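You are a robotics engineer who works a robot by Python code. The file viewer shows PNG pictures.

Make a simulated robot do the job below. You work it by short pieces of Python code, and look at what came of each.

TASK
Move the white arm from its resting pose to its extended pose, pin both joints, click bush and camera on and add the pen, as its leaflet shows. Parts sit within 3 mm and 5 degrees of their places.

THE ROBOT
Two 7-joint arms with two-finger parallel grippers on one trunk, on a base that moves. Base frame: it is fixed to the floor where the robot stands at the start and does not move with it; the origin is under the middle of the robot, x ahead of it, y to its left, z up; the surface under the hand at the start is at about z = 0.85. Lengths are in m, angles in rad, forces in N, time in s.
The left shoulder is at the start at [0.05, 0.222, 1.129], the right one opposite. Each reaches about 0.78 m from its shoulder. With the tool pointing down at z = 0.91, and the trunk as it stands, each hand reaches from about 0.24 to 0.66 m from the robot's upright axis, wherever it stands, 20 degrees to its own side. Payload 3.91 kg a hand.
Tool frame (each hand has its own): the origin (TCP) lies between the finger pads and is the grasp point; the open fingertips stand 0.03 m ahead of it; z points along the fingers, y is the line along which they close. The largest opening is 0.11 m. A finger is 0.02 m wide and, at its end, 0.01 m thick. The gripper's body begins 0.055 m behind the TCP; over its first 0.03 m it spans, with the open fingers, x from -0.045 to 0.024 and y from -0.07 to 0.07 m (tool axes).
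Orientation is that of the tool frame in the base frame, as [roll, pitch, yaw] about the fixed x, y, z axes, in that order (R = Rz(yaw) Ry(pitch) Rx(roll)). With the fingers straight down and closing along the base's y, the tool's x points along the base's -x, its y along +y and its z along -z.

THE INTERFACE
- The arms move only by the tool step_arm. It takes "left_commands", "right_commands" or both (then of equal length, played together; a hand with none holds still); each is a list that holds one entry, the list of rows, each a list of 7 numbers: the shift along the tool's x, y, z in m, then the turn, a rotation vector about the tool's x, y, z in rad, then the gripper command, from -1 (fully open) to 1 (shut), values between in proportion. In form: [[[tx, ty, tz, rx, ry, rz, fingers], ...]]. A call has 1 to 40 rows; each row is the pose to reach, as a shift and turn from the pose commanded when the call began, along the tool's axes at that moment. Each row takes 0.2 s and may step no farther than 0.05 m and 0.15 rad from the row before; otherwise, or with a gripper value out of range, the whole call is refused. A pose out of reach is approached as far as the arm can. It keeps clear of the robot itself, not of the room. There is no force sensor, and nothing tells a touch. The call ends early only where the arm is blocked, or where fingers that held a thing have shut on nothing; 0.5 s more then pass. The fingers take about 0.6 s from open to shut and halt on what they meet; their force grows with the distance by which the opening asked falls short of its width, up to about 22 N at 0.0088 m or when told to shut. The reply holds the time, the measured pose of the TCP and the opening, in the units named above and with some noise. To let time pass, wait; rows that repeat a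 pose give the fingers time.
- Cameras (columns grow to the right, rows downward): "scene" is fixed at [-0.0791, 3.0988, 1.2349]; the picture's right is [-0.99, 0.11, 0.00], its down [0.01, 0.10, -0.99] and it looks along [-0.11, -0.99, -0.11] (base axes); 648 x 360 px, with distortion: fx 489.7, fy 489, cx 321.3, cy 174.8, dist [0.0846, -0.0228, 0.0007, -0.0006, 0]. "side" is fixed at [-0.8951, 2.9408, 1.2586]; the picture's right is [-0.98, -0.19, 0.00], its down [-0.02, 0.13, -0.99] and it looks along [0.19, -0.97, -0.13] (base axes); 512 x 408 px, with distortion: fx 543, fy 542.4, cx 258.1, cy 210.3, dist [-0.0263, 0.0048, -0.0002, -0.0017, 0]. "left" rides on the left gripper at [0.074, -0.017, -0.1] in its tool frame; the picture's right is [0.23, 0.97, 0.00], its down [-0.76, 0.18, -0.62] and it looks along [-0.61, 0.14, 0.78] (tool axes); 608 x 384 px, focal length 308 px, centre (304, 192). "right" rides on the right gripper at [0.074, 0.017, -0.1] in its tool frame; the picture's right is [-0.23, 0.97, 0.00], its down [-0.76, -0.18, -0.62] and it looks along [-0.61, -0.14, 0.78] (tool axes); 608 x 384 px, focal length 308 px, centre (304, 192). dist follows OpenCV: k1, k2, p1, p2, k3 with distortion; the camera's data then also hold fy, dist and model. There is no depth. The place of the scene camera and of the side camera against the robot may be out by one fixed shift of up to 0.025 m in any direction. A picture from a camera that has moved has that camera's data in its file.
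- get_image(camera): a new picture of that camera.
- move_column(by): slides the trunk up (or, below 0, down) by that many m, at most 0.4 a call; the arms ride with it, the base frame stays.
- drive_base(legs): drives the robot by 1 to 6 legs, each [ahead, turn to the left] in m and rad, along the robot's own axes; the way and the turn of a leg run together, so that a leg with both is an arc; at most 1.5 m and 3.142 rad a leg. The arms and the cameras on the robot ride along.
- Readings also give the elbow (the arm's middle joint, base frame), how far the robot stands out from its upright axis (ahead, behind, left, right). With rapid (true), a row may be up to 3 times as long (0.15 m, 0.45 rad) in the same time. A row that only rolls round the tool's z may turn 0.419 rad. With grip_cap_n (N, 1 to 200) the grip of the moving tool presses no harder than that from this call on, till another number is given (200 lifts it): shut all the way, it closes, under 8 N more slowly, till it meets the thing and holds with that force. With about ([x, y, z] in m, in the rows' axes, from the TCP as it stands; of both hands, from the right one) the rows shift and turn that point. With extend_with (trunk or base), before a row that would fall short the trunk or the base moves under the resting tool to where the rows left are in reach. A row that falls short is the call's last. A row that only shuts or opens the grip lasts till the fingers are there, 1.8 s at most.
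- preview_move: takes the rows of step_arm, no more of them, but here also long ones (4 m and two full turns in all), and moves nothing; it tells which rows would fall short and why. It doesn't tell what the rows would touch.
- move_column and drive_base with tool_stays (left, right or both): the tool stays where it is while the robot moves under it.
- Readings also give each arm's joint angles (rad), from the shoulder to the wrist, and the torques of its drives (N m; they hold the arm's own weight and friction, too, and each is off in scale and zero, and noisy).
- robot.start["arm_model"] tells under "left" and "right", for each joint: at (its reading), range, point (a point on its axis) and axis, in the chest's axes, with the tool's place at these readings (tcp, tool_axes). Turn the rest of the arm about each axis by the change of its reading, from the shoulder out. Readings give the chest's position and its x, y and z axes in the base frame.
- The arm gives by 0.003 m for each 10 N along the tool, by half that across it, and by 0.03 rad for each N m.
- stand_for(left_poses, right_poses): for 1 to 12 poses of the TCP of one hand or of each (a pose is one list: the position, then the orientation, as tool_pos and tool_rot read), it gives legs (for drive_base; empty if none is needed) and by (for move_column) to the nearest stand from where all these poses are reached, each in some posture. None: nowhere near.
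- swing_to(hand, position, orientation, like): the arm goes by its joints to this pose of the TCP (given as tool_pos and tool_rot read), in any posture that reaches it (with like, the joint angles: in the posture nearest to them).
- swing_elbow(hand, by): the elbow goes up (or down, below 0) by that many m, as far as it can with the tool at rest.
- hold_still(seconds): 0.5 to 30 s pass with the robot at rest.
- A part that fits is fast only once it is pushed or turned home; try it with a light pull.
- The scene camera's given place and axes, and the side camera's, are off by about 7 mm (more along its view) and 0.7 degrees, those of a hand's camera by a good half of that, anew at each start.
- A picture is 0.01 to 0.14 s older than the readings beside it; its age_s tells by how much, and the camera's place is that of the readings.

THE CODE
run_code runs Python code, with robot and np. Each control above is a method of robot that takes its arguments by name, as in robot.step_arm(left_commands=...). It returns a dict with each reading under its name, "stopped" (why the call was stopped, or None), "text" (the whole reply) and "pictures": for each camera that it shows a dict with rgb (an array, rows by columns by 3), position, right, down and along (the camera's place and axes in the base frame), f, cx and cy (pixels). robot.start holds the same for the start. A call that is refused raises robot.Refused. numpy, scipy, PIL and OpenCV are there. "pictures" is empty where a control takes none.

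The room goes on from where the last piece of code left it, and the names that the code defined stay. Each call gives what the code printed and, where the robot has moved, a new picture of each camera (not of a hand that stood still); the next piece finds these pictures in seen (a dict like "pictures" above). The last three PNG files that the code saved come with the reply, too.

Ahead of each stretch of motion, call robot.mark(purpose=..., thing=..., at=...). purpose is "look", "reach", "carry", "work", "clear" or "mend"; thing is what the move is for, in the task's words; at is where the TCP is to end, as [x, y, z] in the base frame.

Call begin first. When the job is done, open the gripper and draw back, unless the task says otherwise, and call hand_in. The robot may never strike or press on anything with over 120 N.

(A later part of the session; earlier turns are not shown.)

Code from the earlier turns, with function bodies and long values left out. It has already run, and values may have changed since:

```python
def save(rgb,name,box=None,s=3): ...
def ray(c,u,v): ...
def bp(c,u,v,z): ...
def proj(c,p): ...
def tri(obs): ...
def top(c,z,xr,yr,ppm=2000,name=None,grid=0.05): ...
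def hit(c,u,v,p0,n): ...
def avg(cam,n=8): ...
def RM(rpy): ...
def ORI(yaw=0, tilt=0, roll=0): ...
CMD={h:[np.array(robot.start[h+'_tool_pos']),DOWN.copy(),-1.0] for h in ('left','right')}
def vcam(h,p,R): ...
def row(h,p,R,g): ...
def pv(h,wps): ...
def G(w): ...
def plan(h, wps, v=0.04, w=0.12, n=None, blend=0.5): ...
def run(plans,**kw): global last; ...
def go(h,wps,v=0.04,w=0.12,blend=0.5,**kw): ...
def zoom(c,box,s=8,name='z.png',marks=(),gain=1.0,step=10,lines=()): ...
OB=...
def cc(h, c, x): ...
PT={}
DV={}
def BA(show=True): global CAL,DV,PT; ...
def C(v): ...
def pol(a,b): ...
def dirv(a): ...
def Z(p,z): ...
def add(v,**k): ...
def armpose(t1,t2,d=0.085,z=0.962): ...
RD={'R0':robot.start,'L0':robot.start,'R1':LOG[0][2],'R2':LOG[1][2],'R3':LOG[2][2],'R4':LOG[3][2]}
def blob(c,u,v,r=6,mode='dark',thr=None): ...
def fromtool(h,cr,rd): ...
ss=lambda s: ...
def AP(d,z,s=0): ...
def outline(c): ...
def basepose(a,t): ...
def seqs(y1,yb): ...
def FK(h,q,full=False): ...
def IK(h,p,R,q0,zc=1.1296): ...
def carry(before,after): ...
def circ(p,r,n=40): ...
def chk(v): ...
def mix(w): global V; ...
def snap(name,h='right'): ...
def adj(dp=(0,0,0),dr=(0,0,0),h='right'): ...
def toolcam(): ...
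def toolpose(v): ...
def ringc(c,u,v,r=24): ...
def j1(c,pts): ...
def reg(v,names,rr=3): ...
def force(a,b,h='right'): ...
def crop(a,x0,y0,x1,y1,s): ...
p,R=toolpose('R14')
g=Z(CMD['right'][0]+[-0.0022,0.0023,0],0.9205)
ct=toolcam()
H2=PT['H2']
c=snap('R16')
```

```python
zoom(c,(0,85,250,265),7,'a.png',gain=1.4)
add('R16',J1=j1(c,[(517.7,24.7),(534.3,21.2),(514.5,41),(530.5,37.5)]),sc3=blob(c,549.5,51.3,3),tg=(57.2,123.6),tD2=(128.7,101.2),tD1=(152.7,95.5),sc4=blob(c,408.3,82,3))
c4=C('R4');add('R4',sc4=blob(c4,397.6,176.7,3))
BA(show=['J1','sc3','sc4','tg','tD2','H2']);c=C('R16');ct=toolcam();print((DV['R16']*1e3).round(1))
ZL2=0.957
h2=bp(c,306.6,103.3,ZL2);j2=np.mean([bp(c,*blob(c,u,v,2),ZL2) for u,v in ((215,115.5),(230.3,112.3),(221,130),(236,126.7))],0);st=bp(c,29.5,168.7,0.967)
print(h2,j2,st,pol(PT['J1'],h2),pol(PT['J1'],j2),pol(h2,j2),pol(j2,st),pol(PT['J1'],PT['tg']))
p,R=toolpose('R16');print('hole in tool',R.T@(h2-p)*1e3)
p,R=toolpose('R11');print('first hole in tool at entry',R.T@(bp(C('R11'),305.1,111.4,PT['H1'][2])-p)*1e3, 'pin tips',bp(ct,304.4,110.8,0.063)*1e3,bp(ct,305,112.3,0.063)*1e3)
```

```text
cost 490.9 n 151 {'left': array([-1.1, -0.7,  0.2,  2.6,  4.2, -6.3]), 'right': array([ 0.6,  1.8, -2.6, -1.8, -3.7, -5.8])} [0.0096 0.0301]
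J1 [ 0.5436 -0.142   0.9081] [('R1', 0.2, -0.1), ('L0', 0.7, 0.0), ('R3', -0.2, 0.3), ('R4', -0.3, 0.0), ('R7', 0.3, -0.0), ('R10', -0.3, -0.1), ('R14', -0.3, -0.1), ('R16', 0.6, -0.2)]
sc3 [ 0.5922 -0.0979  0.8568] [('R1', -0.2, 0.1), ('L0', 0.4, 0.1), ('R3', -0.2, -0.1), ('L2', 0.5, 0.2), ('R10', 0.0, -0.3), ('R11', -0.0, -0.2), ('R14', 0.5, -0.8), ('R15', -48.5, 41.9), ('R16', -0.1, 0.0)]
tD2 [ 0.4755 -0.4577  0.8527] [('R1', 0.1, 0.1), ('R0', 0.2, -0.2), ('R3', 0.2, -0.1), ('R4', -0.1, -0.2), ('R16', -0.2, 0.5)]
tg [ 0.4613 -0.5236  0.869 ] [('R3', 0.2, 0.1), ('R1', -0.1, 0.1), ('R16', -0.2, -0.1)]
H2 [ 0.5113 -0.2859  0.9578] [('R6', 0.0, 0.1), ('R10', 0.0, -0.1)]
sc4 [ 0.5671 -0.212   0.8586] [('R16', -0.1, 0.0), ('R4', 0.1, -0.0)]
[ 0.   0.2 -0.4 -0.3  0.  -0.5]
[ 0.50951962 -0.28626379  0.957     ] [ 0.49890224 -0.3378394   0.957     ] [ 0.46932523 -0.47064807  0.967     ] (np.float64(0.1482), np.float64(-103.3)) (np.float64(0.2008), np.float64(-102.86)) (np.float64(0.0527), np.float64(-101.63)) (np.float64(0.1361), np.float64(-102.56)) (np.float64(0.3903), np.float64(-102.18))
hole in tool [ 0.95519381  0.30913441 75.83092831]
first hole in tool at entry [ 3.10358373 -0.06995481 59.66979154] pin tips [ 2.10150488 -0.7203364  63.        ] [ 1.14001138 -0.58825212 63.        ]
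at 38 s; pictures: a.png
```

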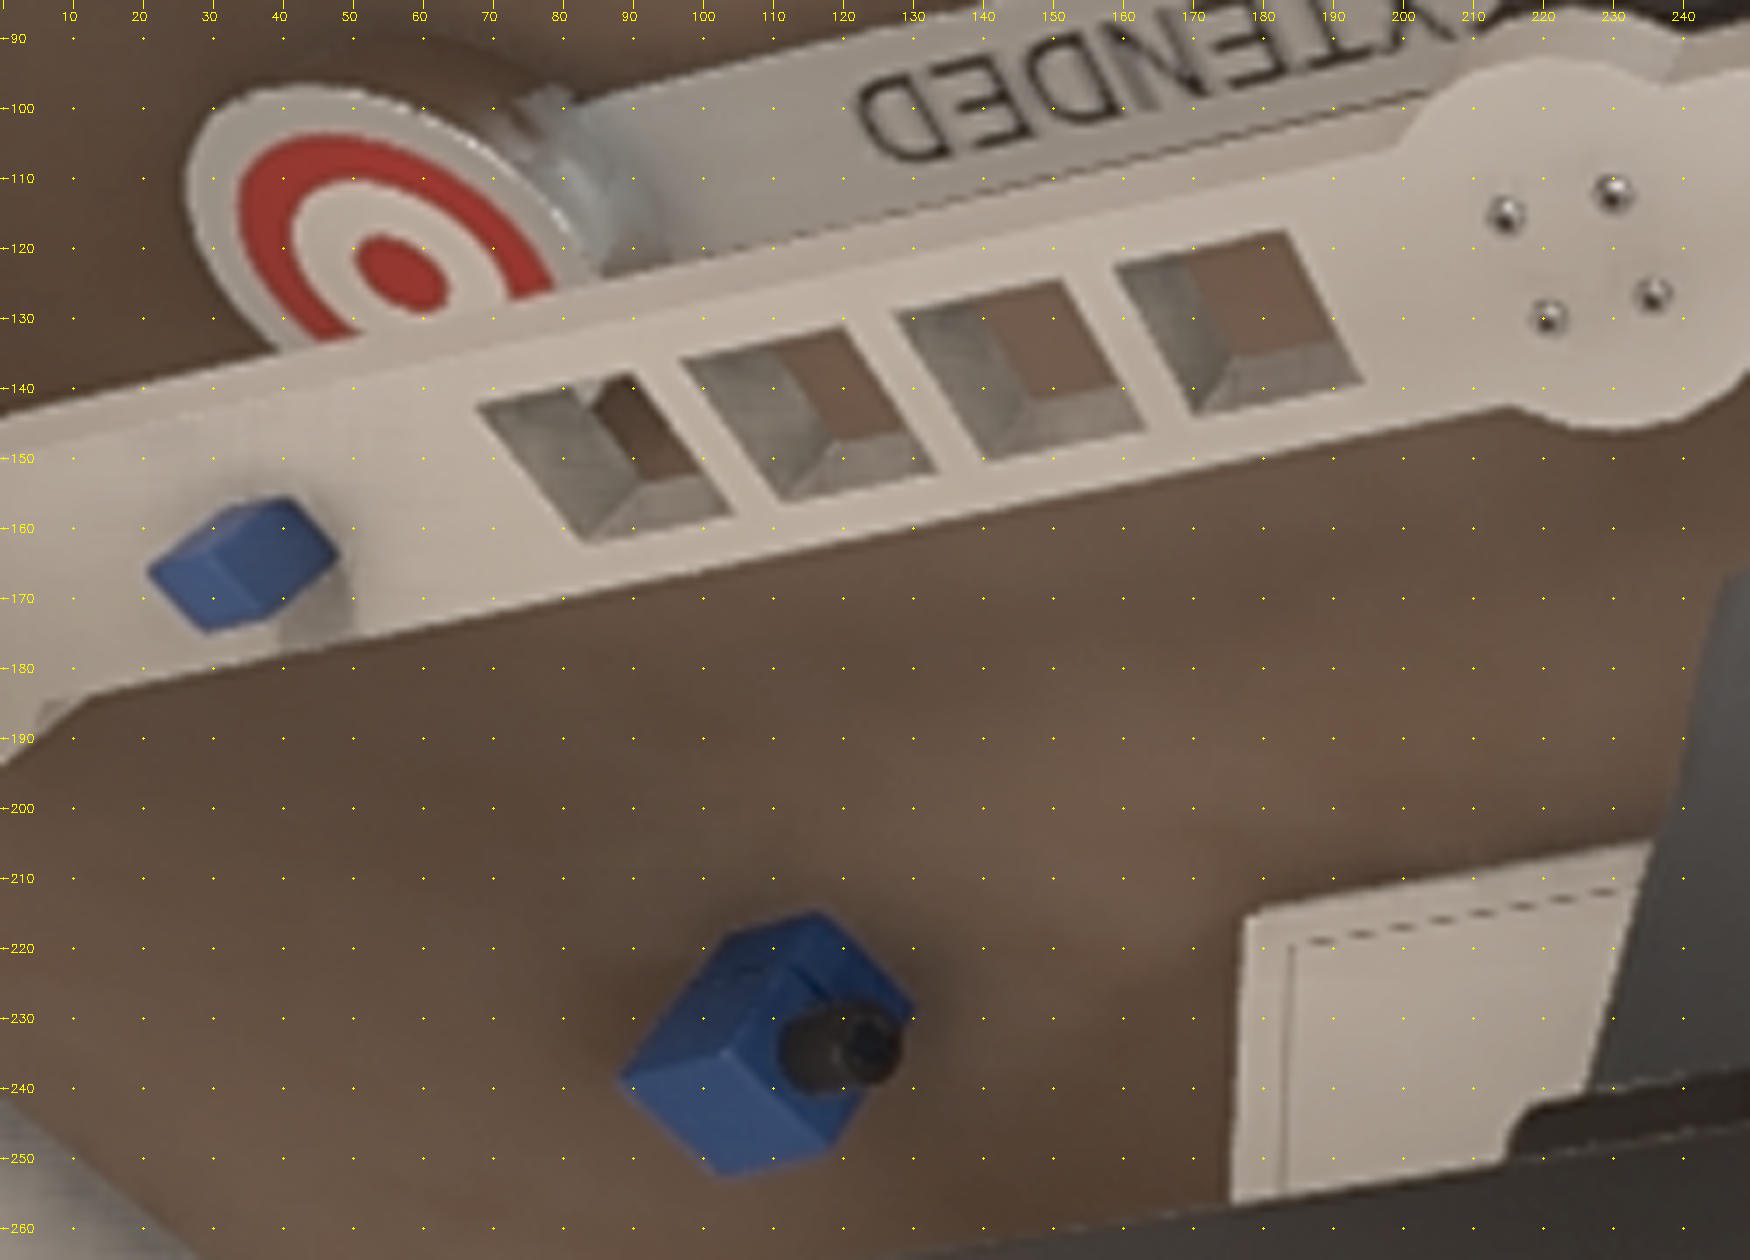

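```python
o=[x for x in OB['sc3'] if x[0]=='R15'][0];OB['sc3'].remove(o);OB['sc1'].append(o)
add('R16',ca=(87.7,238.3),cb=(103.3,235),cc=(118.5,248.7),cd=(103,253),ce=(103.3,218),cf=(116.7,214.5))
BA(show=['J1','tg','H2','ca','cb','cc','cd','ce','cf','bush','studr','e1r','H2r','ringr']);c=C('R16');ct=toolcam();print((DV['R16']*1e3).round(1))
h2=bp(c,306.6,103.3,ZL2);j2=np.mean([bp(c,*blob(c,u,v,2),ZL2+0.0007) for u,v in ((215,115.5),(230.3,112.3),(221,130),(236,126.7))],0);st=bp(c,29.5,168.7,0.967)
print(h2,j2,st,pol(PT['J1'],h2),pol(PT['J1'],j2),pol(h2,j2),pol(j2,st),pol(PT['J1'],PT['tg']))
p,R=toolpose('R16');print('hole in tool',R.T@(h2-p)*1e3)
p,R=toolpose('R15');print('pin at grasp',R.T@(PT['pin2']-p)*1e3)
p,R=toolpose('R11');print('first hole in tool at entry',R.T@(bp(C('R11'),305.1,111.4,PT['H1'][2])-p)*1e3, 'pin tips',bp(ct,304.4,110.8,0.063)*1e3,bp(ct,305,112.3,0.063)*1e3)
```

```text
cost 43.3 n 163 {'left': array([-1. , -0.8,  0.3,  1.8,  3.7, -5.6]), 'right': array([ 0.4,  2. , -2.5, -0.8, -2.5, -5.1])} [0.0096 0.0301]
J1 [ 0.5436 -0.1419  0.9083] [('R1', 0.1, -0.2), ('L0', 0.8, 0.0), ('R3', -0.2, 0.2), ('R4', -0.3, 0.0), ('R7', 0.3, 0.1), ('R10', -0.2, -0.2), ('R14', -0.4, 0.0), ('R16', 0.4, -0.2)]
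ringr [ 0.5868 -0.2686  0.9564] [('R1', 0.0, 0.1), ('L0', 0.0, -0.1)]
bush [ 0.5544 -0.014   0.8711] [('R1', -0.0, -0.1), ('L0', 0.2, 0.1), ('R7', -0.1, 0.1)]
H2r [ 0.3449 -0.2811  0.9579] [('R1', -0.3, 0.1), ('R0', 0.2, -0.1)]
e1r [ 0.3923 -0.2834  0.958 ] [('R1', 0.1, -0.0), ('R0', -0.1, 0.0)]
tg [ 0.4614 -0.5234  0.8685] [('R3', 0.2, 0.0), ('R1', -0.1, 0.1), ('R16', -0.2, -0.1)]
studr [ 0.5333 -0.2716  0.9665] [('R3', -0.0, -0.1), ('R1', 0.0, 0.2)]
ca [ 0.5794 -0.6056  0.8829] [('R3', 0.0, 0.0), ('R1', -0.0, 0.2), ('R16', -0.1, -0.2)]
cb [ 0.5829 -0.5839  0.8829] [('R3', -0.0, 0.3), ('R1', -0.1, -0.1), ('R16', 0.0, -0.3)]
cc [ 0.6102 -0.5882  0.8818] [('R3', -0.0, -0.0), ('R1', -0.0, -0.5), ('R16', 0.1, 0.4)]
cd [ 0.6064 -0.6098  0.8834] [('R3', 0.2, -0.0), ('R1', -0.0, 0.0), ('R16', -0.3, 0.0)]
ce [ 0.5797 -0.6055  0.8475] [('R3', 0.1, 0.1), ('R1', -0.0, -0.1), ('R16', -0.1, -0.0)]
cf [ 0.5826 -0.5843  0.8477] [('R3', -0.4, 0.2), ('R1', 0.0, -0.3), ('R16', 0.5, -0.0)]
H2 [ 0.5114 -0.286   0.9575] [('R6', 0.0, 0.1), ('R10', 0.0, -0.1)]
[ 0.   0.2 -0.5 -0.3  0.1 -0.4]
[ 0.50956218 -0.28618015  0.957     ] [ 0.49870633 -0.33738709  0.9577    ] [ 0.46935962 -0.47013588  0.967     ] (np.float64(0.1482), np.float64(-103.28)) (np.float64(0.2005), np.float64(-102.93)) (np.float64(0.0523), np.float64(-101.97)) (np.float64(0.136), np.float64(-102.47)) (np.float64(0.3902), np.float64(-102.16))
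hole in tool [ 0.89479697  0.35516547 75.85934908]
pin at grasp [ 0.46886523  0.0383487  16.30685223]
first hole in tool at entry [ 3.04422351e+00 -4.67947833e-02  5.96715246e+01] pin tips [ 2.04563747 -0.69128336 63.        ] [ 1.0847391  -0.55905203 63.        ]
at 38 s; pictures: none, as the robot has not moved
```

```python
pc=CMD['right'][0]+[0.0001,0.0005,0]
robot.mark(purpose='work',thing='second pin',at=Z(h2,0.991).tolist())
r=run({'right':[(Z(pc,z),ORI(-12),1) for z in (1.029,1.025,1.022,1.0195)]})
c=snap('R17');chk('R17')
zoom(c,(260,80,350,180),12,'a.png',gain=1.3,step=5,lines=[proj(c,circ(h2,0.0032)),proj(ct,circ([0,0,0.016],0.00875))]);
```

```text
right rows 4 pos [ 0.512  -0.2864  1.0252] err mm [ 0.3 -1.   5.7] rot err deg [ 0.18 -0.15 -0.07] w 0.016 elbow [0.2876, -0.4285, 1.1022] 
  q [-0.97, 1.375, 1.354, 1.852, 1.567, -1.96, 0.857] tq [0.37, 3.93, 1.13, 0.26, 0.11, 0.33, 0.1]
stopped None t 39.4 base [-0.0003, 0.0001, 0.547] chest [-0.0011, 0.001, 1.1291]
R17 [ 0.0752  0.0158 -0.0981] [-0.6053 -0.1424  0.7831] [-0.2263  0.974   0.0022]
at 39 s; pictures: scene, right, side, a.png
```

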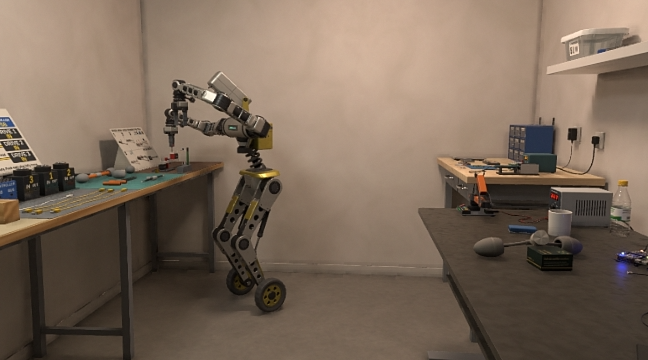

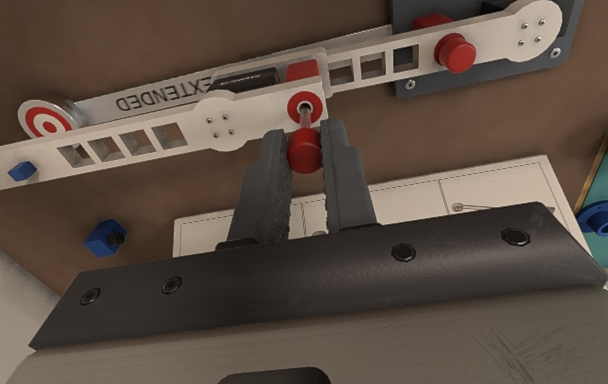

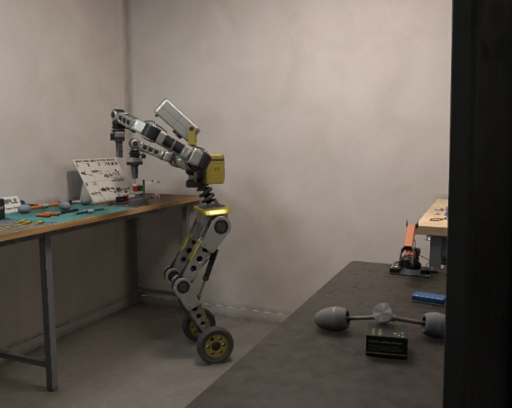

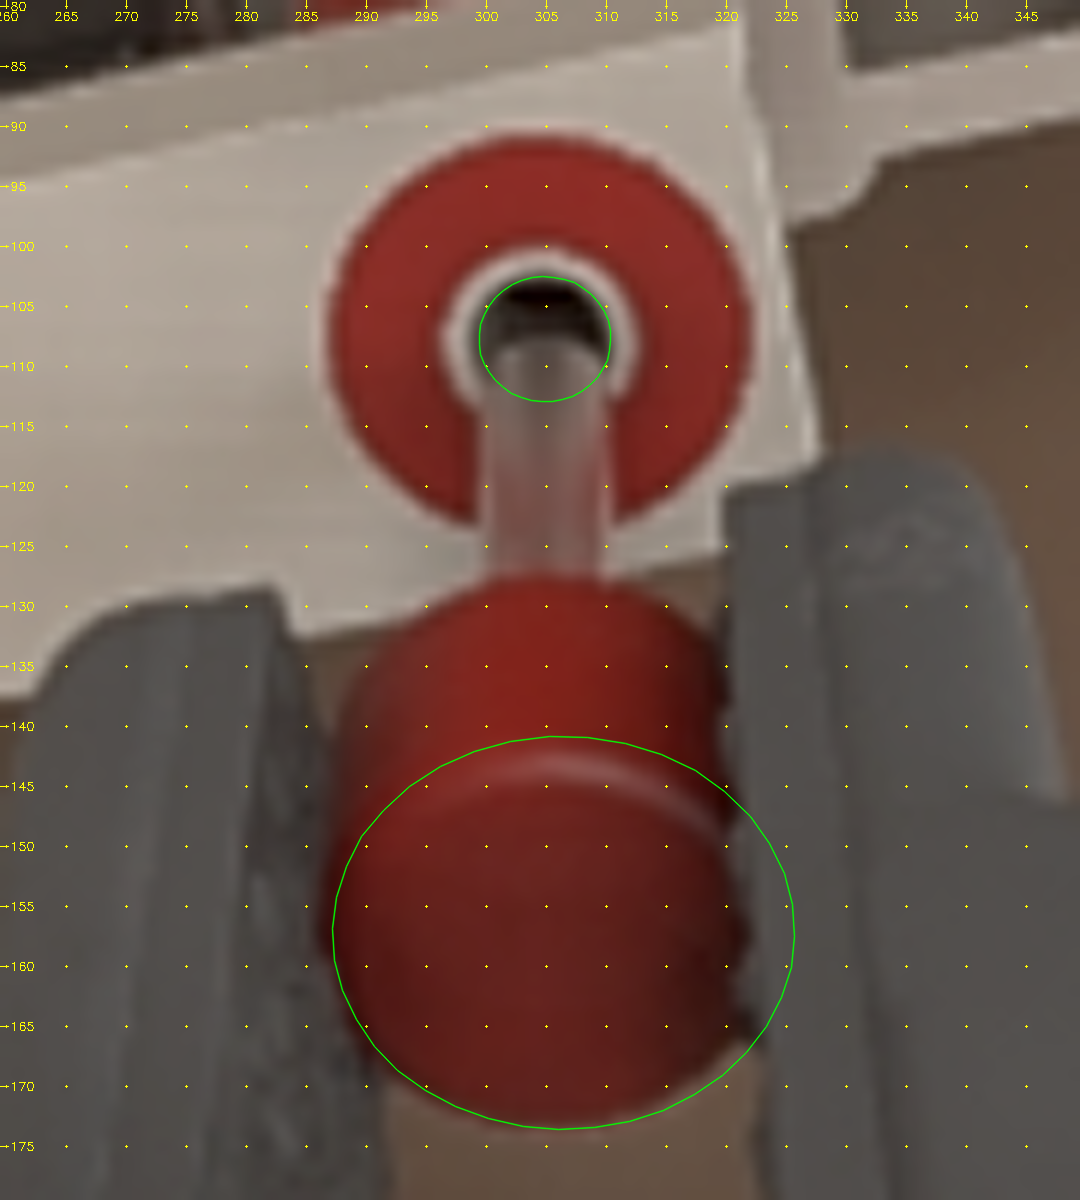

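```python
print(force(RD['R16'],RD['R17']))
pn=pc-0.0019*dirv(-12)
robot.mark(purpose='mend',thing='second pin',at=Z(pn,1.026).tolist())
r=run({'right':[(Z(pc-0.0005*dirv(-12),1.0265),ORI(-12),1),(Z(pn,1.0268),ORI(-12),1),(Z(pn,1.025),ORI(-12),1)]})
c=snap('R18');chk('R18')
zoom(c,(260,80,350,180),12,'a.png',gain=1.3,step=5,lines=[proj(c,circ(h2,0.0032)),proj(ct,circ([0,0,0.016],0.00875))]);
```

```text
[  0.9   2.3 -14.5]
right rows 3 pos [ 0.5099 -0.2863  1.0245] err mm [ 0.1 -1.3 -0.5] rot err deg [ 0.32  0.23 -0.07] w 0.016 elbow [0.2851, -0.4304, 1.1032] 
  q [-0.963, 1.372, 1.356, 1.857, 1.574, -1.97, 0.862] tq [2.63, 6.8, 5.16, -0.43, -0.12, 0.03, 0.01]
stopped None t 40.3 base [-0.0003, 0.0001, 0.547] chest [0.0004, 0.0003, 1.129]
R18 [ 0.074   0.0161 -0.0996] [-0.6078 -0.1423  0.7812] [-2.269e-01  9.739e-01  8.000e-04]
at 40 s; pictures: scene, side, a.png
```

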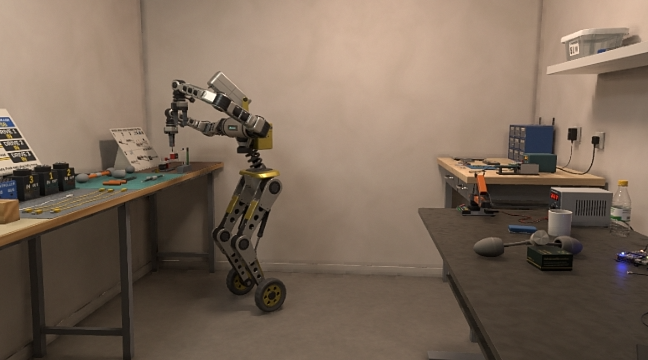

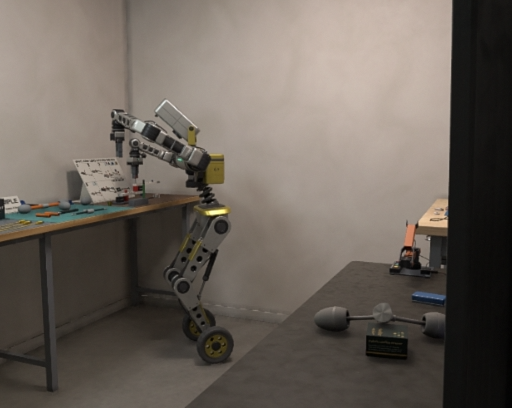

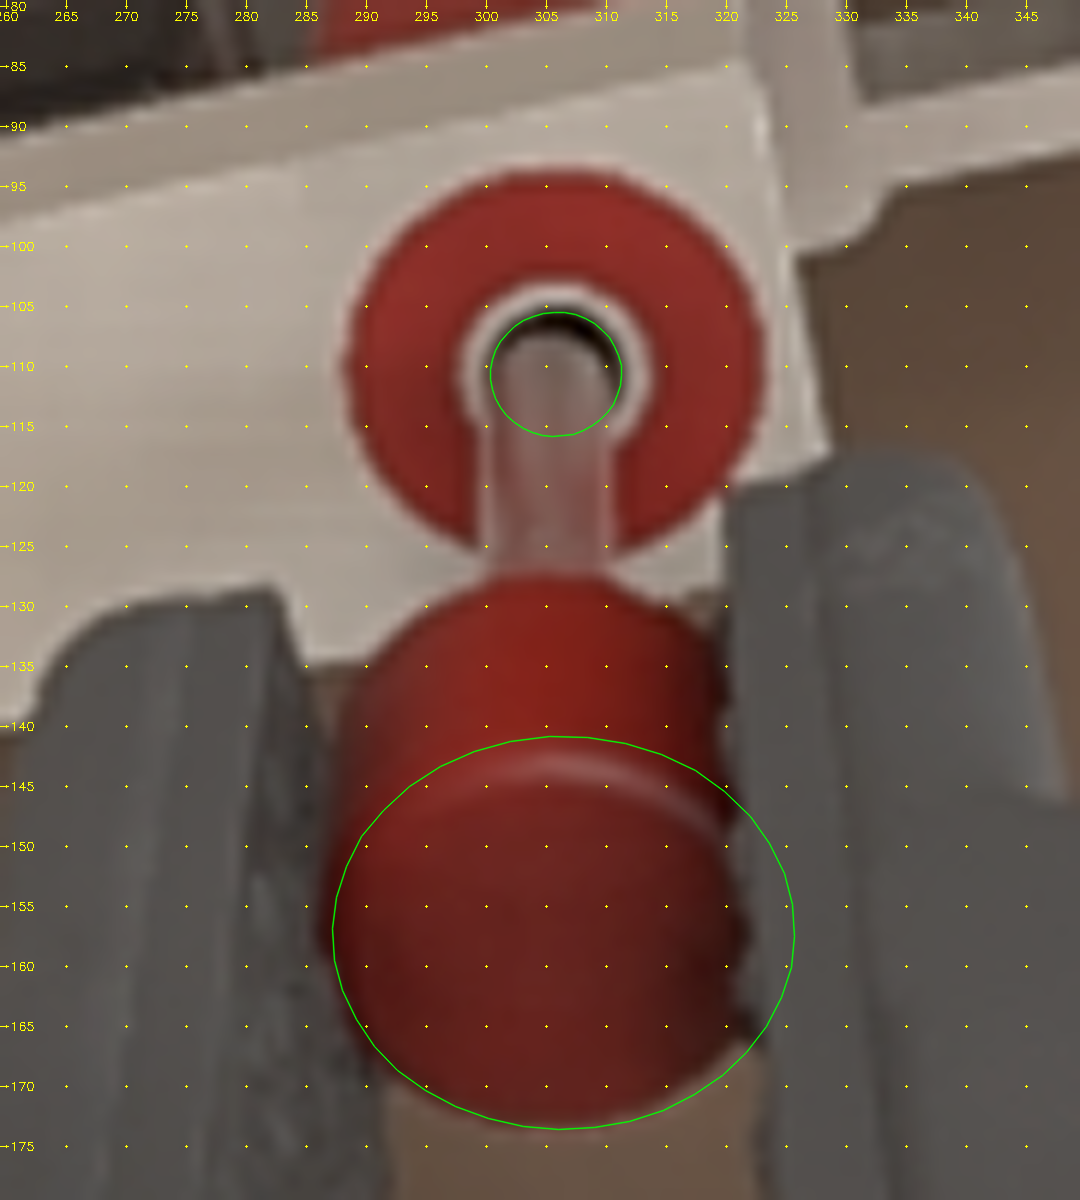

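```python
def lag(r): return r['right_tool_pos'][2]-CMD['right'][0][2]
pn2=pn-0.0007*dirv(-12)+0.0003*dirv(78)
robot.mark(purpose='work',thing='second pin',at=Z(pn2,0.991).tolist())
r=run({'right':[(Z(pn2,z),ORI(-12),1) for z in (1.0243,1.022,1.019)]});print(force(RD['R18'],r))
if lag(r)<0.0015:
    pn3=pn2+0.0006*dirv(-12)
    r=run({'right':[(Z(pn3,z),ORI(-12),1) for z in (1.014,1.010,1.007,1.004)]});print(force(RD['R18'],r))
    if lag(r)<0.002:
        pn3=pn3+0.0006*dirv(-12)
        r=run({'right':[(Z(pn3,z),ORI(-12),1) for z in (0.999,0.995,0.9915,0.989,0.987)]});print(force(RD['R18'],r))
c=snap('R19');chk('R19')
zoom(c,(260,80,350,180),12,'a.png',gain=1.3,step=5,lines=[proj(c,circ(h2,0.0102)),proj(ct,circ([0,0,0.016],0.00875))]);
```

```text
right rows 3 pos [ 0.5087 -0.2864  1.0185] err mm [-0.5 -1.9 -0.5] rot err deg [ 0.29  0.11 -0.07] w 0.016 elbow [0.2884, -0.4325, 1.1002] 
  q [-0.967, 1.361, 1.342, 1.866, 1.567, -1.953, 0.86] tq [2.4, 6.71, 5.13, 0.07, -0.19, -0.09, 0.07]
stopped None t 41.4 base [-0.0003, 0.0001, 0.547] chest [0.0003, 0.0004, 1.1291]
[-0.4 -0.4 -0. ]
right rows 4 pos [ 0.5093 -0.2865  1.0032] err mm [-0.5 -1.9 -0.8] rot err deg [ 0.21  0.25 -0.07] w 0.016 elbow [0.282, -0.4329, 1.0932] 
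  q [-0.888, 1.337, 1.234, 1.878, 1.534, -1.93, 0.853] tq [2.8, 6.49, 5.51, 0.08, -0.17, -0.15, 0.0]
stopped None t 42.6 base [-0.0003, 0.0001, 0.547] chest [0.0014, -0.0013, 1.1305]
[-0.8 -0.6  1.4]
right rows 5 pos [ 0.5105 -0.2856  0.9924] err mm [ 0.1 -0.8  5.4] rot err deg [ 0.12 -0.14 -0.01] w 0.016 elbow [0.2785, -0.4311, 1.0908] 
  q [-0.895, 1.326, 1.204, 1.885, 1.515, -1.892, 0.848] tq [0.72, 5.33, 1.67, 0.0, 0.02, 0.31, 0.0]
stopped None t 43.7 base [-0.0003, 0.0001, 0.547] chest [-0.0008, -0.0001, 1.1293]
[  0.6   1.8 -11.8]
R19 [ 0.0732  0.0136 -0.0991] [-0.607  -0.1418  0.782 ] [-2.284e-01  9.736e-01 -8.000e-04]
at 44 s; pictures: scene, right, side, a.png
```

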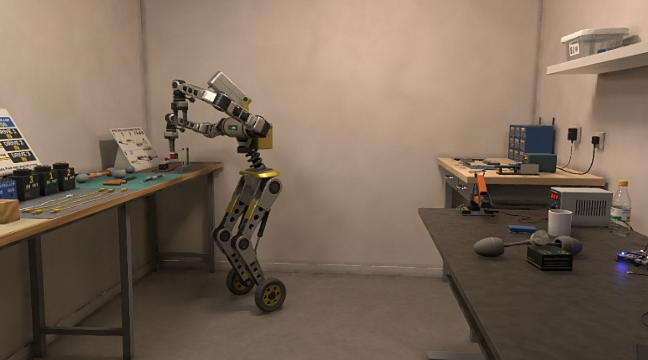

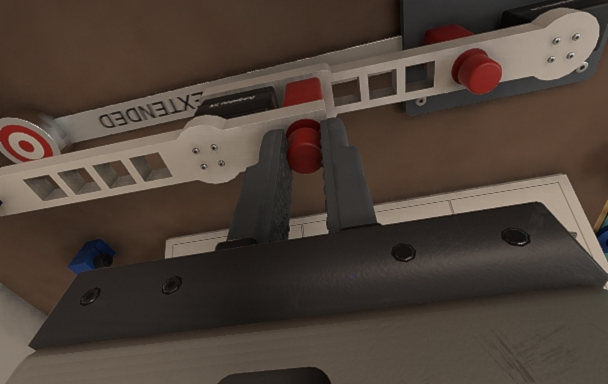

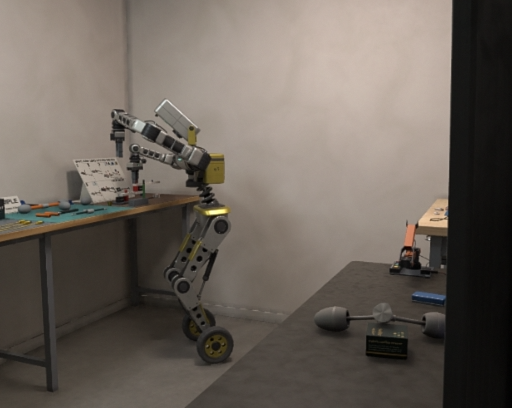

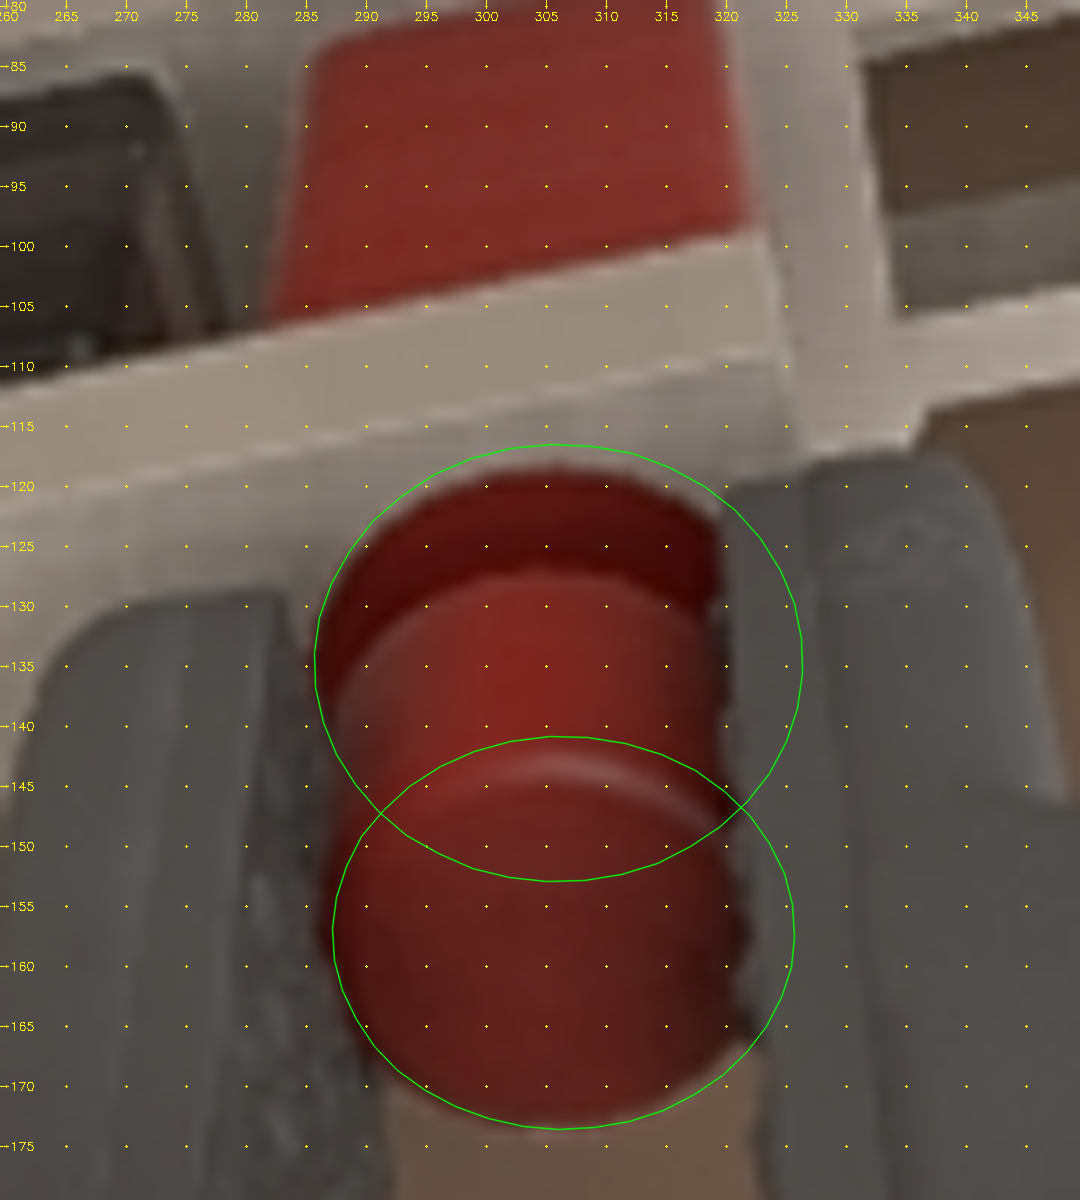

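```python
bush=PT['bush'];pr=Z(pn3,0.993)
ringe=Z(j2+0.189*dirv(-102.5),ZL2)
wps=[(Z(pr,1.035),ORI(-12),G(0.036)),([0.548,-0.05,1.0],ORI(-12),G(0.046)),(Z(bush,0.965),ORI(-12),G(0.046)),(Z(bush,0.925),ORI(-12),G(0.046),0.025)]
r=pv('right',wps+[(Z(bush,0.891),ORI(-12),0),(Z(bush,1.0),ORI(-12),0),([0.52,-0.25,1.05],ORI(-12),0),(Z(ringe,1.04),ORI(-12),0),(Z(ringe,0.98),ORI(-12),0)])
if 'every row' in r['text']:
    robot.mark(purpose='clear',thing='second pin',at=Z(pr,1.035).tolist())
    r=run({'right':[(pr,ORI(-12),1),(pr,ORI(-12),G(0.034))]})
    robot.mark(purpose='reach',thing='bush',at=Z(bush,0.891).tolist())
    r=go('right',wps)
    c=snap('R20');chk('R20')
    zoom(c,(250,70,360,170),11,'a.png',gain=1.5,step=10,lines=[proj(c,circ(bush,0.013)),proj(c,circ(bush,0.0065))]);
```

```text
every row is in reach
right rows 2 pos [ 0.5099 -0.2867  0.9938] err mm [-0.5 -1.9  0.8] rot err deg [ 0.12 -0.14 -0.01] w 0.0344 elbow [0.2782, -0.4325, 1.0911] 
  q [-0.89, 1.325, 1.206, 1.887, 1.515, -1.901, 0.85] tq [3.25, 6.79, 5.43, 0.13, -0.08, -0.04, 0.06]
stopped None t 44.4 base [-0.0003, 0.0001, 0.547] chest [0.0, 0.0005, 1.1291]
right rows 12 pos [ 0.5554 -0.0143  0.9243] err mm [ 1.  -0.3 -0.7] rot err deg [ 0.01 -0.12 -0.01] w 0.0455 elbow [0.425, -0.2457, 1.229] 
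  q [-1.0, 2.314, 0.696, 1.663, 1.943, -1.133, 1.344] tq [11.41, 2.49, 4.91, -1.99, -0.18, 0.03, 0.03]
stopped None t 47.2 base [-0.0003, 0.0001, 0.547] chest [-0.0007, -0.0006, 1.1281]
R20 [ 0.0734  0.0151 -0.1009] [-0.6073 -0.1404  0.782 ] [-0.2272  0.9739 -0.0017]
at 47 s; pictures: scene, right, side, a.png
```

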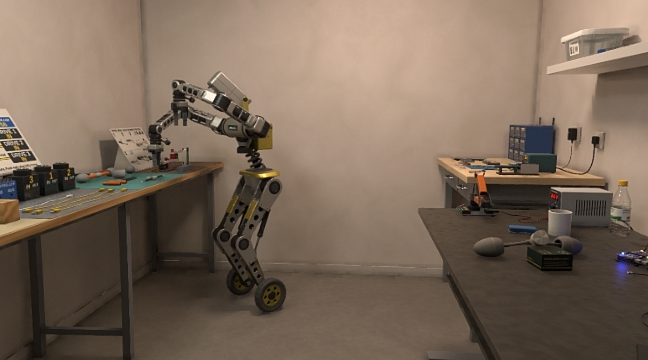

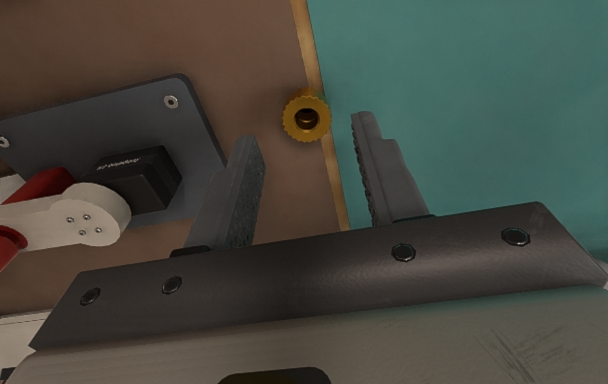

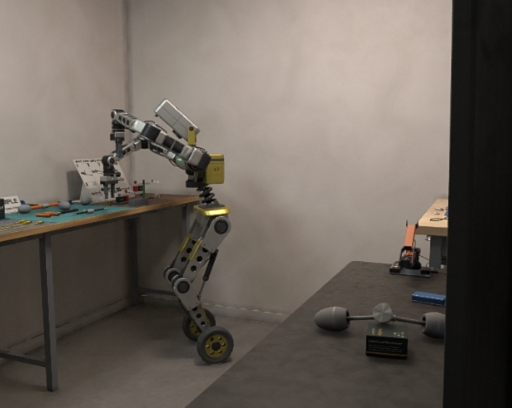

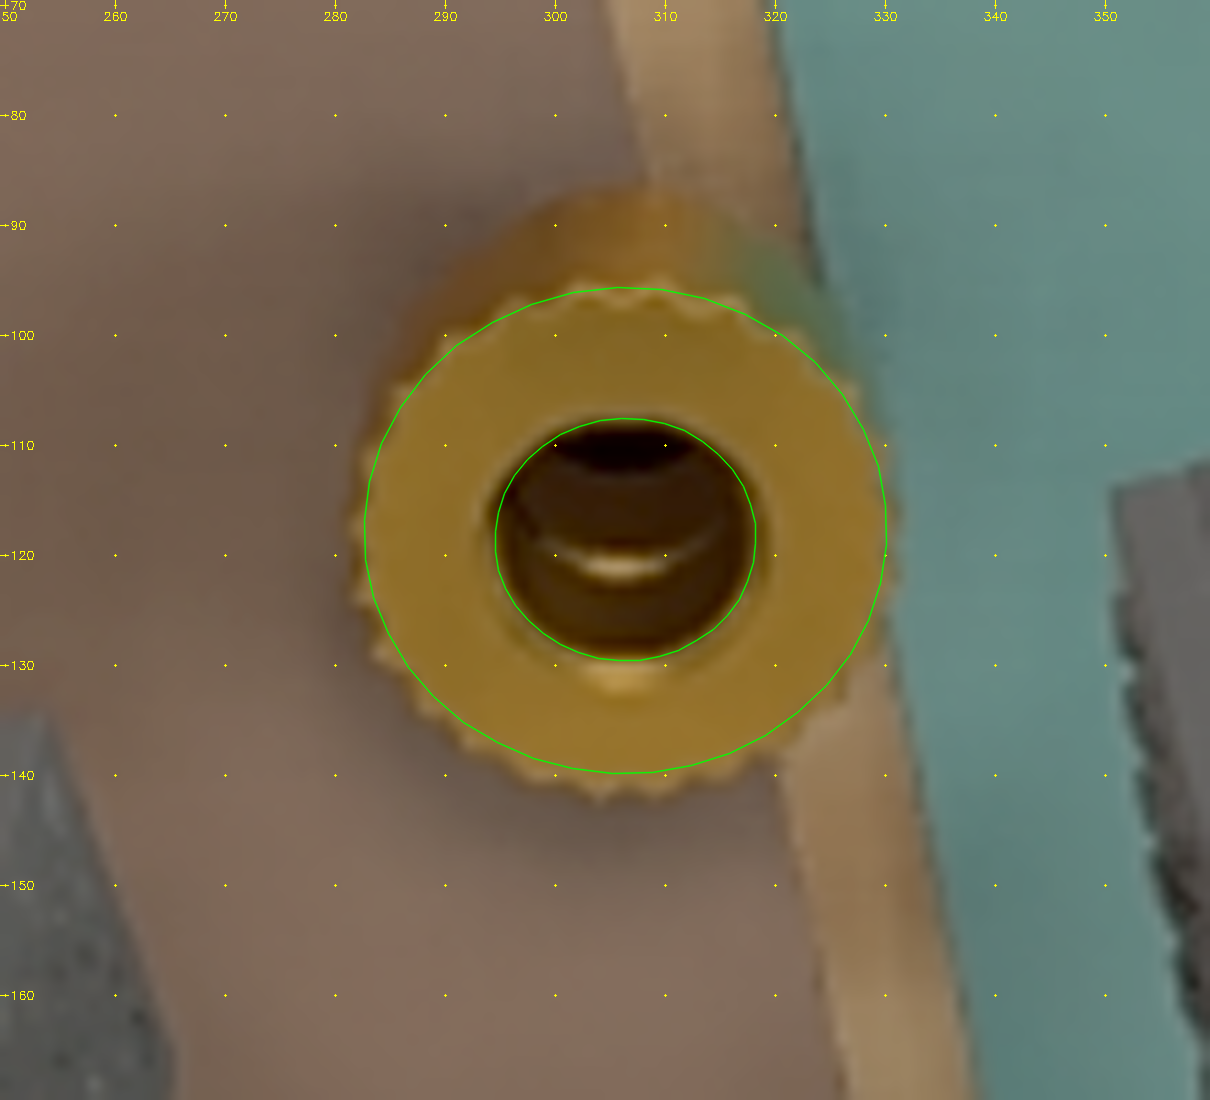

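```python
add('R20',bush=(306.3,119.0),sc1=blob(c,170.7,101.5,3),J1=j1(c,[(69.5,219.5),(85,217),(82.5,231.5),(98.5,229)]))
BA(show=['bush','sc1','J1']);c=C('R20');p,R=toolpose('R20');bush=PT['bush']
print(p,(bush-p)*1e3)
o,d=ray(c,306.5,86.3);print([(z,round(np.linalg.norm((bp(c,306.5,86.3,z)-bush)[:2])*1e3,1)) for z in (0.862,0.86,0.858,0.85)],np.linalg.norm((bp(c,306.5,95,bush[2])-bush)[:2]))
g=Z(bush+[-0.0005,0.0004,0],0.892)
r=run({'right':plan('right',[(Z(g,0.91),ORI(-12),G(0.042)),(g,ORI(-12),G(0.037))],v=0.016)+[(g,ORI(-12),1.0)]})
c=snap('R21');chk('R21');ct=toolcam()
zoom(c,(250,90,360,190),11,'a.png',gain=1.5,step=10,lines=[proj(c,circ(bush,0.0135)),proj(c,circ(bush,0.0065))])
c1=C('R1');zoom(c1,(555,70,600,110),24,'b.png',gain=1.8,lines=[proj(c1,circ(Z(bush,z),rr)) for z,rr in ((bush[2],0.0135),(0.86,0.013),(0.849,0.01))]);
```

```text
cost 44.5 n 169 {'left': array([-1. , -0.8,  0.3,  1.7,  3.3, -5.5]), 'right': array([ 0.4,  1.9, -2.6, -1.1, -2.6, -5. ])} [0.0096 0.0301]
J1 [ 0.5434 -0.1421  0.9086] [('R1', 0.1, -0.2), ('L0', 0.7, -0.0), ('R3', -0.2, 0.2), ('R4', -0.2, -0.0), ('R7', 0.2, 0.1), ('R10', -0.3, -0.2), ('R14', -0.4, 0.1), ('R16', 0.4, -0.3), ('R20', 0.2, 0.1)]
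bush [ 0.5544 -0.0139  0.8711] [('R1', -0.0, -0.1), ('L0', 0.3, 0.1), ('R7', -0.0, -0.0), ('R20', -0.1, 0.1)]
sc1 [ 0.5174 -0.0822  0.8585] [('R1', -0.0, -0.0), ('L0', -0.2, 0.0), ('R0', 0.1, 0.2), ('R3', -0.0, 0.3), ('R4', 0.0, -0.0), ('L2', -0.1, 0.1), ('R8', 0.1, 0.2), ('R15', 0.0, -0.3), ('R20', 0.0, -0.3)]
[ 0.55540185 -0.01441799  0.92469178] [ -0.98416308   0.48553529 -53.63072899]
[(0.862, np.float64(14.8)), (0.86, np.float64(14.1)), (0.858, np.float64(13.4)), (0.85, np.float64(10.5))] 0.013504577553039852
right rows 5 pos [ 0.5541 -0.0151  0.8918] err mm [ 0.2 -1.6 -0.2] rot err deg [ 0.12 -0.14 -0.12] w 0.0268 elbow [0.4353, -0.2414, 1.2182] 
  q [-1.073, 2.33, 0.679, 1.653, 1.911, -1.052, 1.356] tq [10.81, 3.12, 4.77, -2.19, -0.07, -0.08, 0.1]
stopped None t 48.8 base [-0.0003, 0.0001, 0.547] chest [-0.0007, -0.0006, 1.1282]
R21 [ 0.0721  0.0172 -0.0985] [-0.6057 -0.141   0.7831] [-2.265e-01  9.741e-01  2.000e-04]
at 49 s; pictures: scene, right, side, a.png, b.png
```

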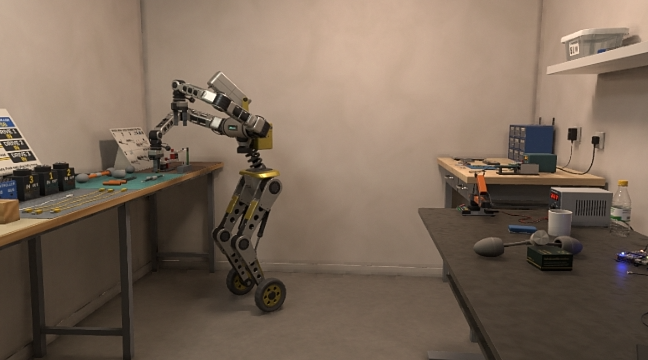

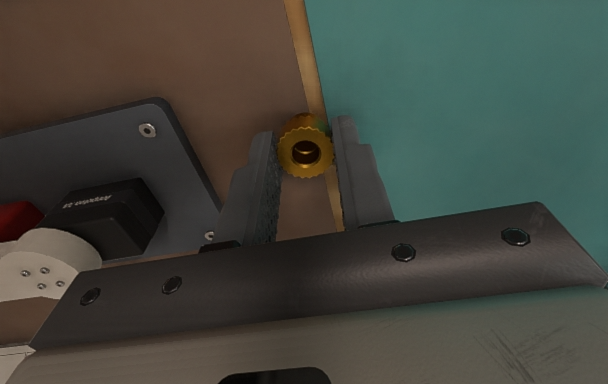

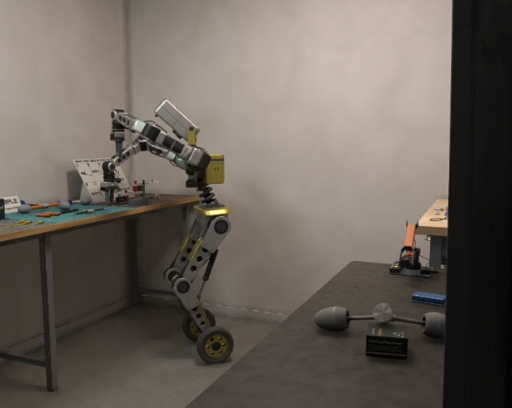

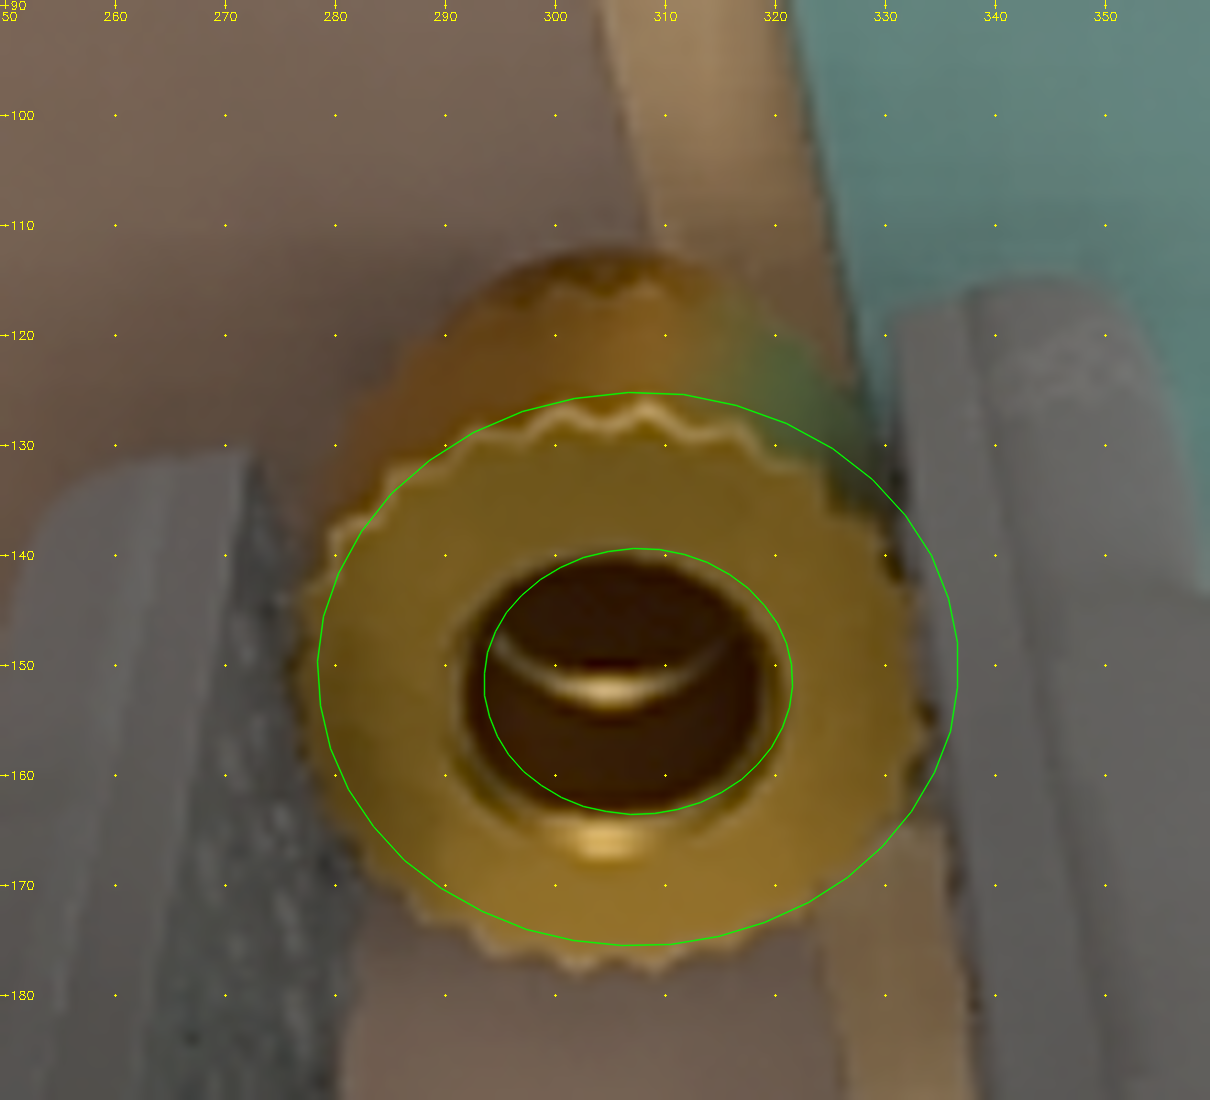

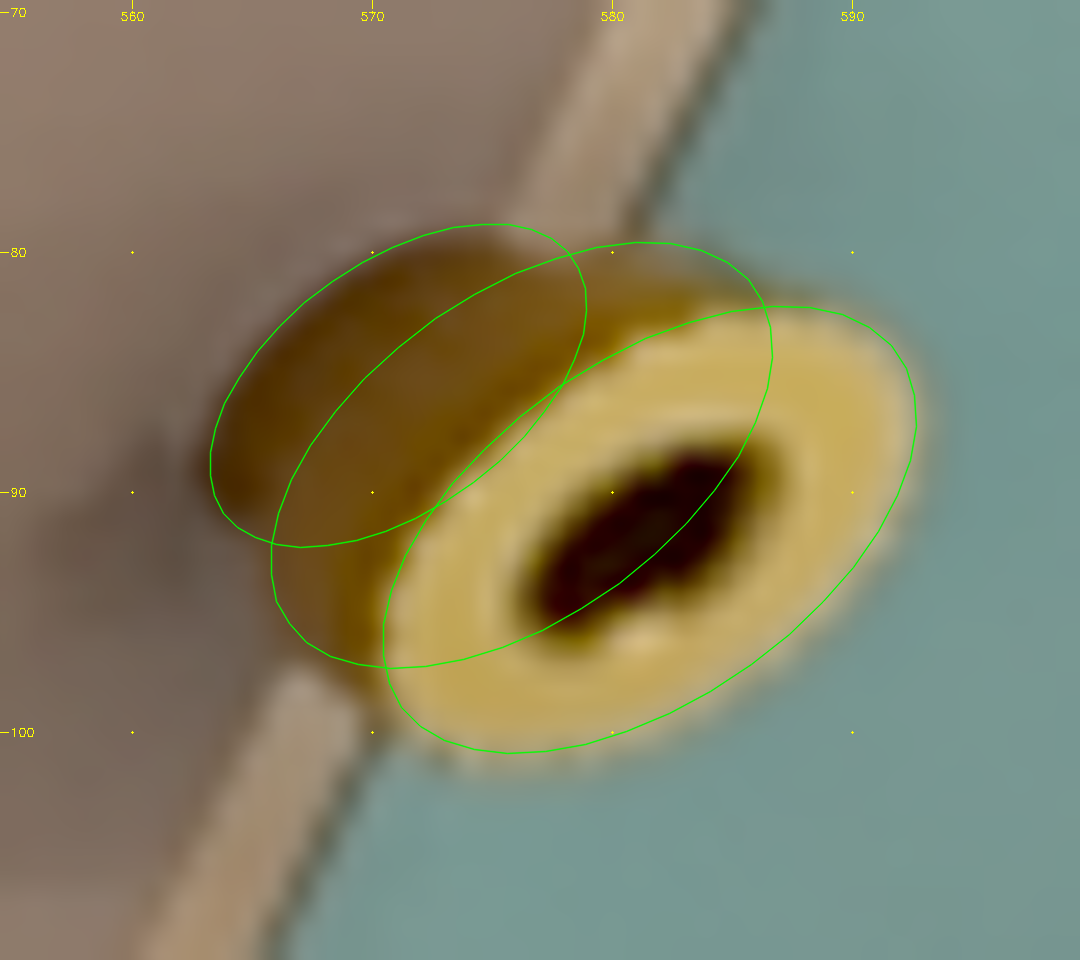

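```python
add('R21',sc1=blob(c,147,130,3),sc3=blob(c,210,236,2))
robot.mark(purpose='carry',thing='bush',at=Z(ringe,0.988).tolist())
r=go('right',[(Z(g,0.95),ORI(-12),1,0.03),([0.545,-0.07,1.01],ORI(-12),1),([0.51,-0.25,1.055],ORI(-12),1),(Z(ringe,1.05),ORI(-12),1),(Z(ringe,1.033),ORI(-12),1,0.012)])
c=snap('R22');chk('R22')
zoom(c,(0,0,608,270),3,'b.png',gain=1.3,step=20,marks=[proj(c,PT[x]) for x in ('tg','tD2','tD1','tX','ca','cb','cc','cd')])
zoom(c,(240,40,420,190),9,'a.png',gain=1.3,step=10,lines=[proj(c,circ(ringe,0.0103)),proj(c,circ(ringe,0.018))]);
```

```text
right rows 19 pos [ 0.4572 -0.5234  1.0313] err mm [-0.6 -1.5 -1.7] rot err deg [ 0.15 -0.03 -0.01] w 0.0268 elbow [0.1821, -0.4401, 1.2363] 
  q [0.923, 2.215, -1.182, 1.382, 1.967, -1.499, -0.014] tq [-1.76, 8.51, 5.25, -2.22, -0.18, 0.05, 0.1]
stopped None t 53.5 base [-0.0003, 0.0001, 0.547] chest [0.0004, -0.0005, 1.1304]
R22 [ 0.0729  0.016  -0.1017] [-0.6063 -0.1407  0.7827] [-2.265e-01  9.740e-01 -2.000e-04]
at 53 s; pictures: scene, right, side, b.png, a.png
```

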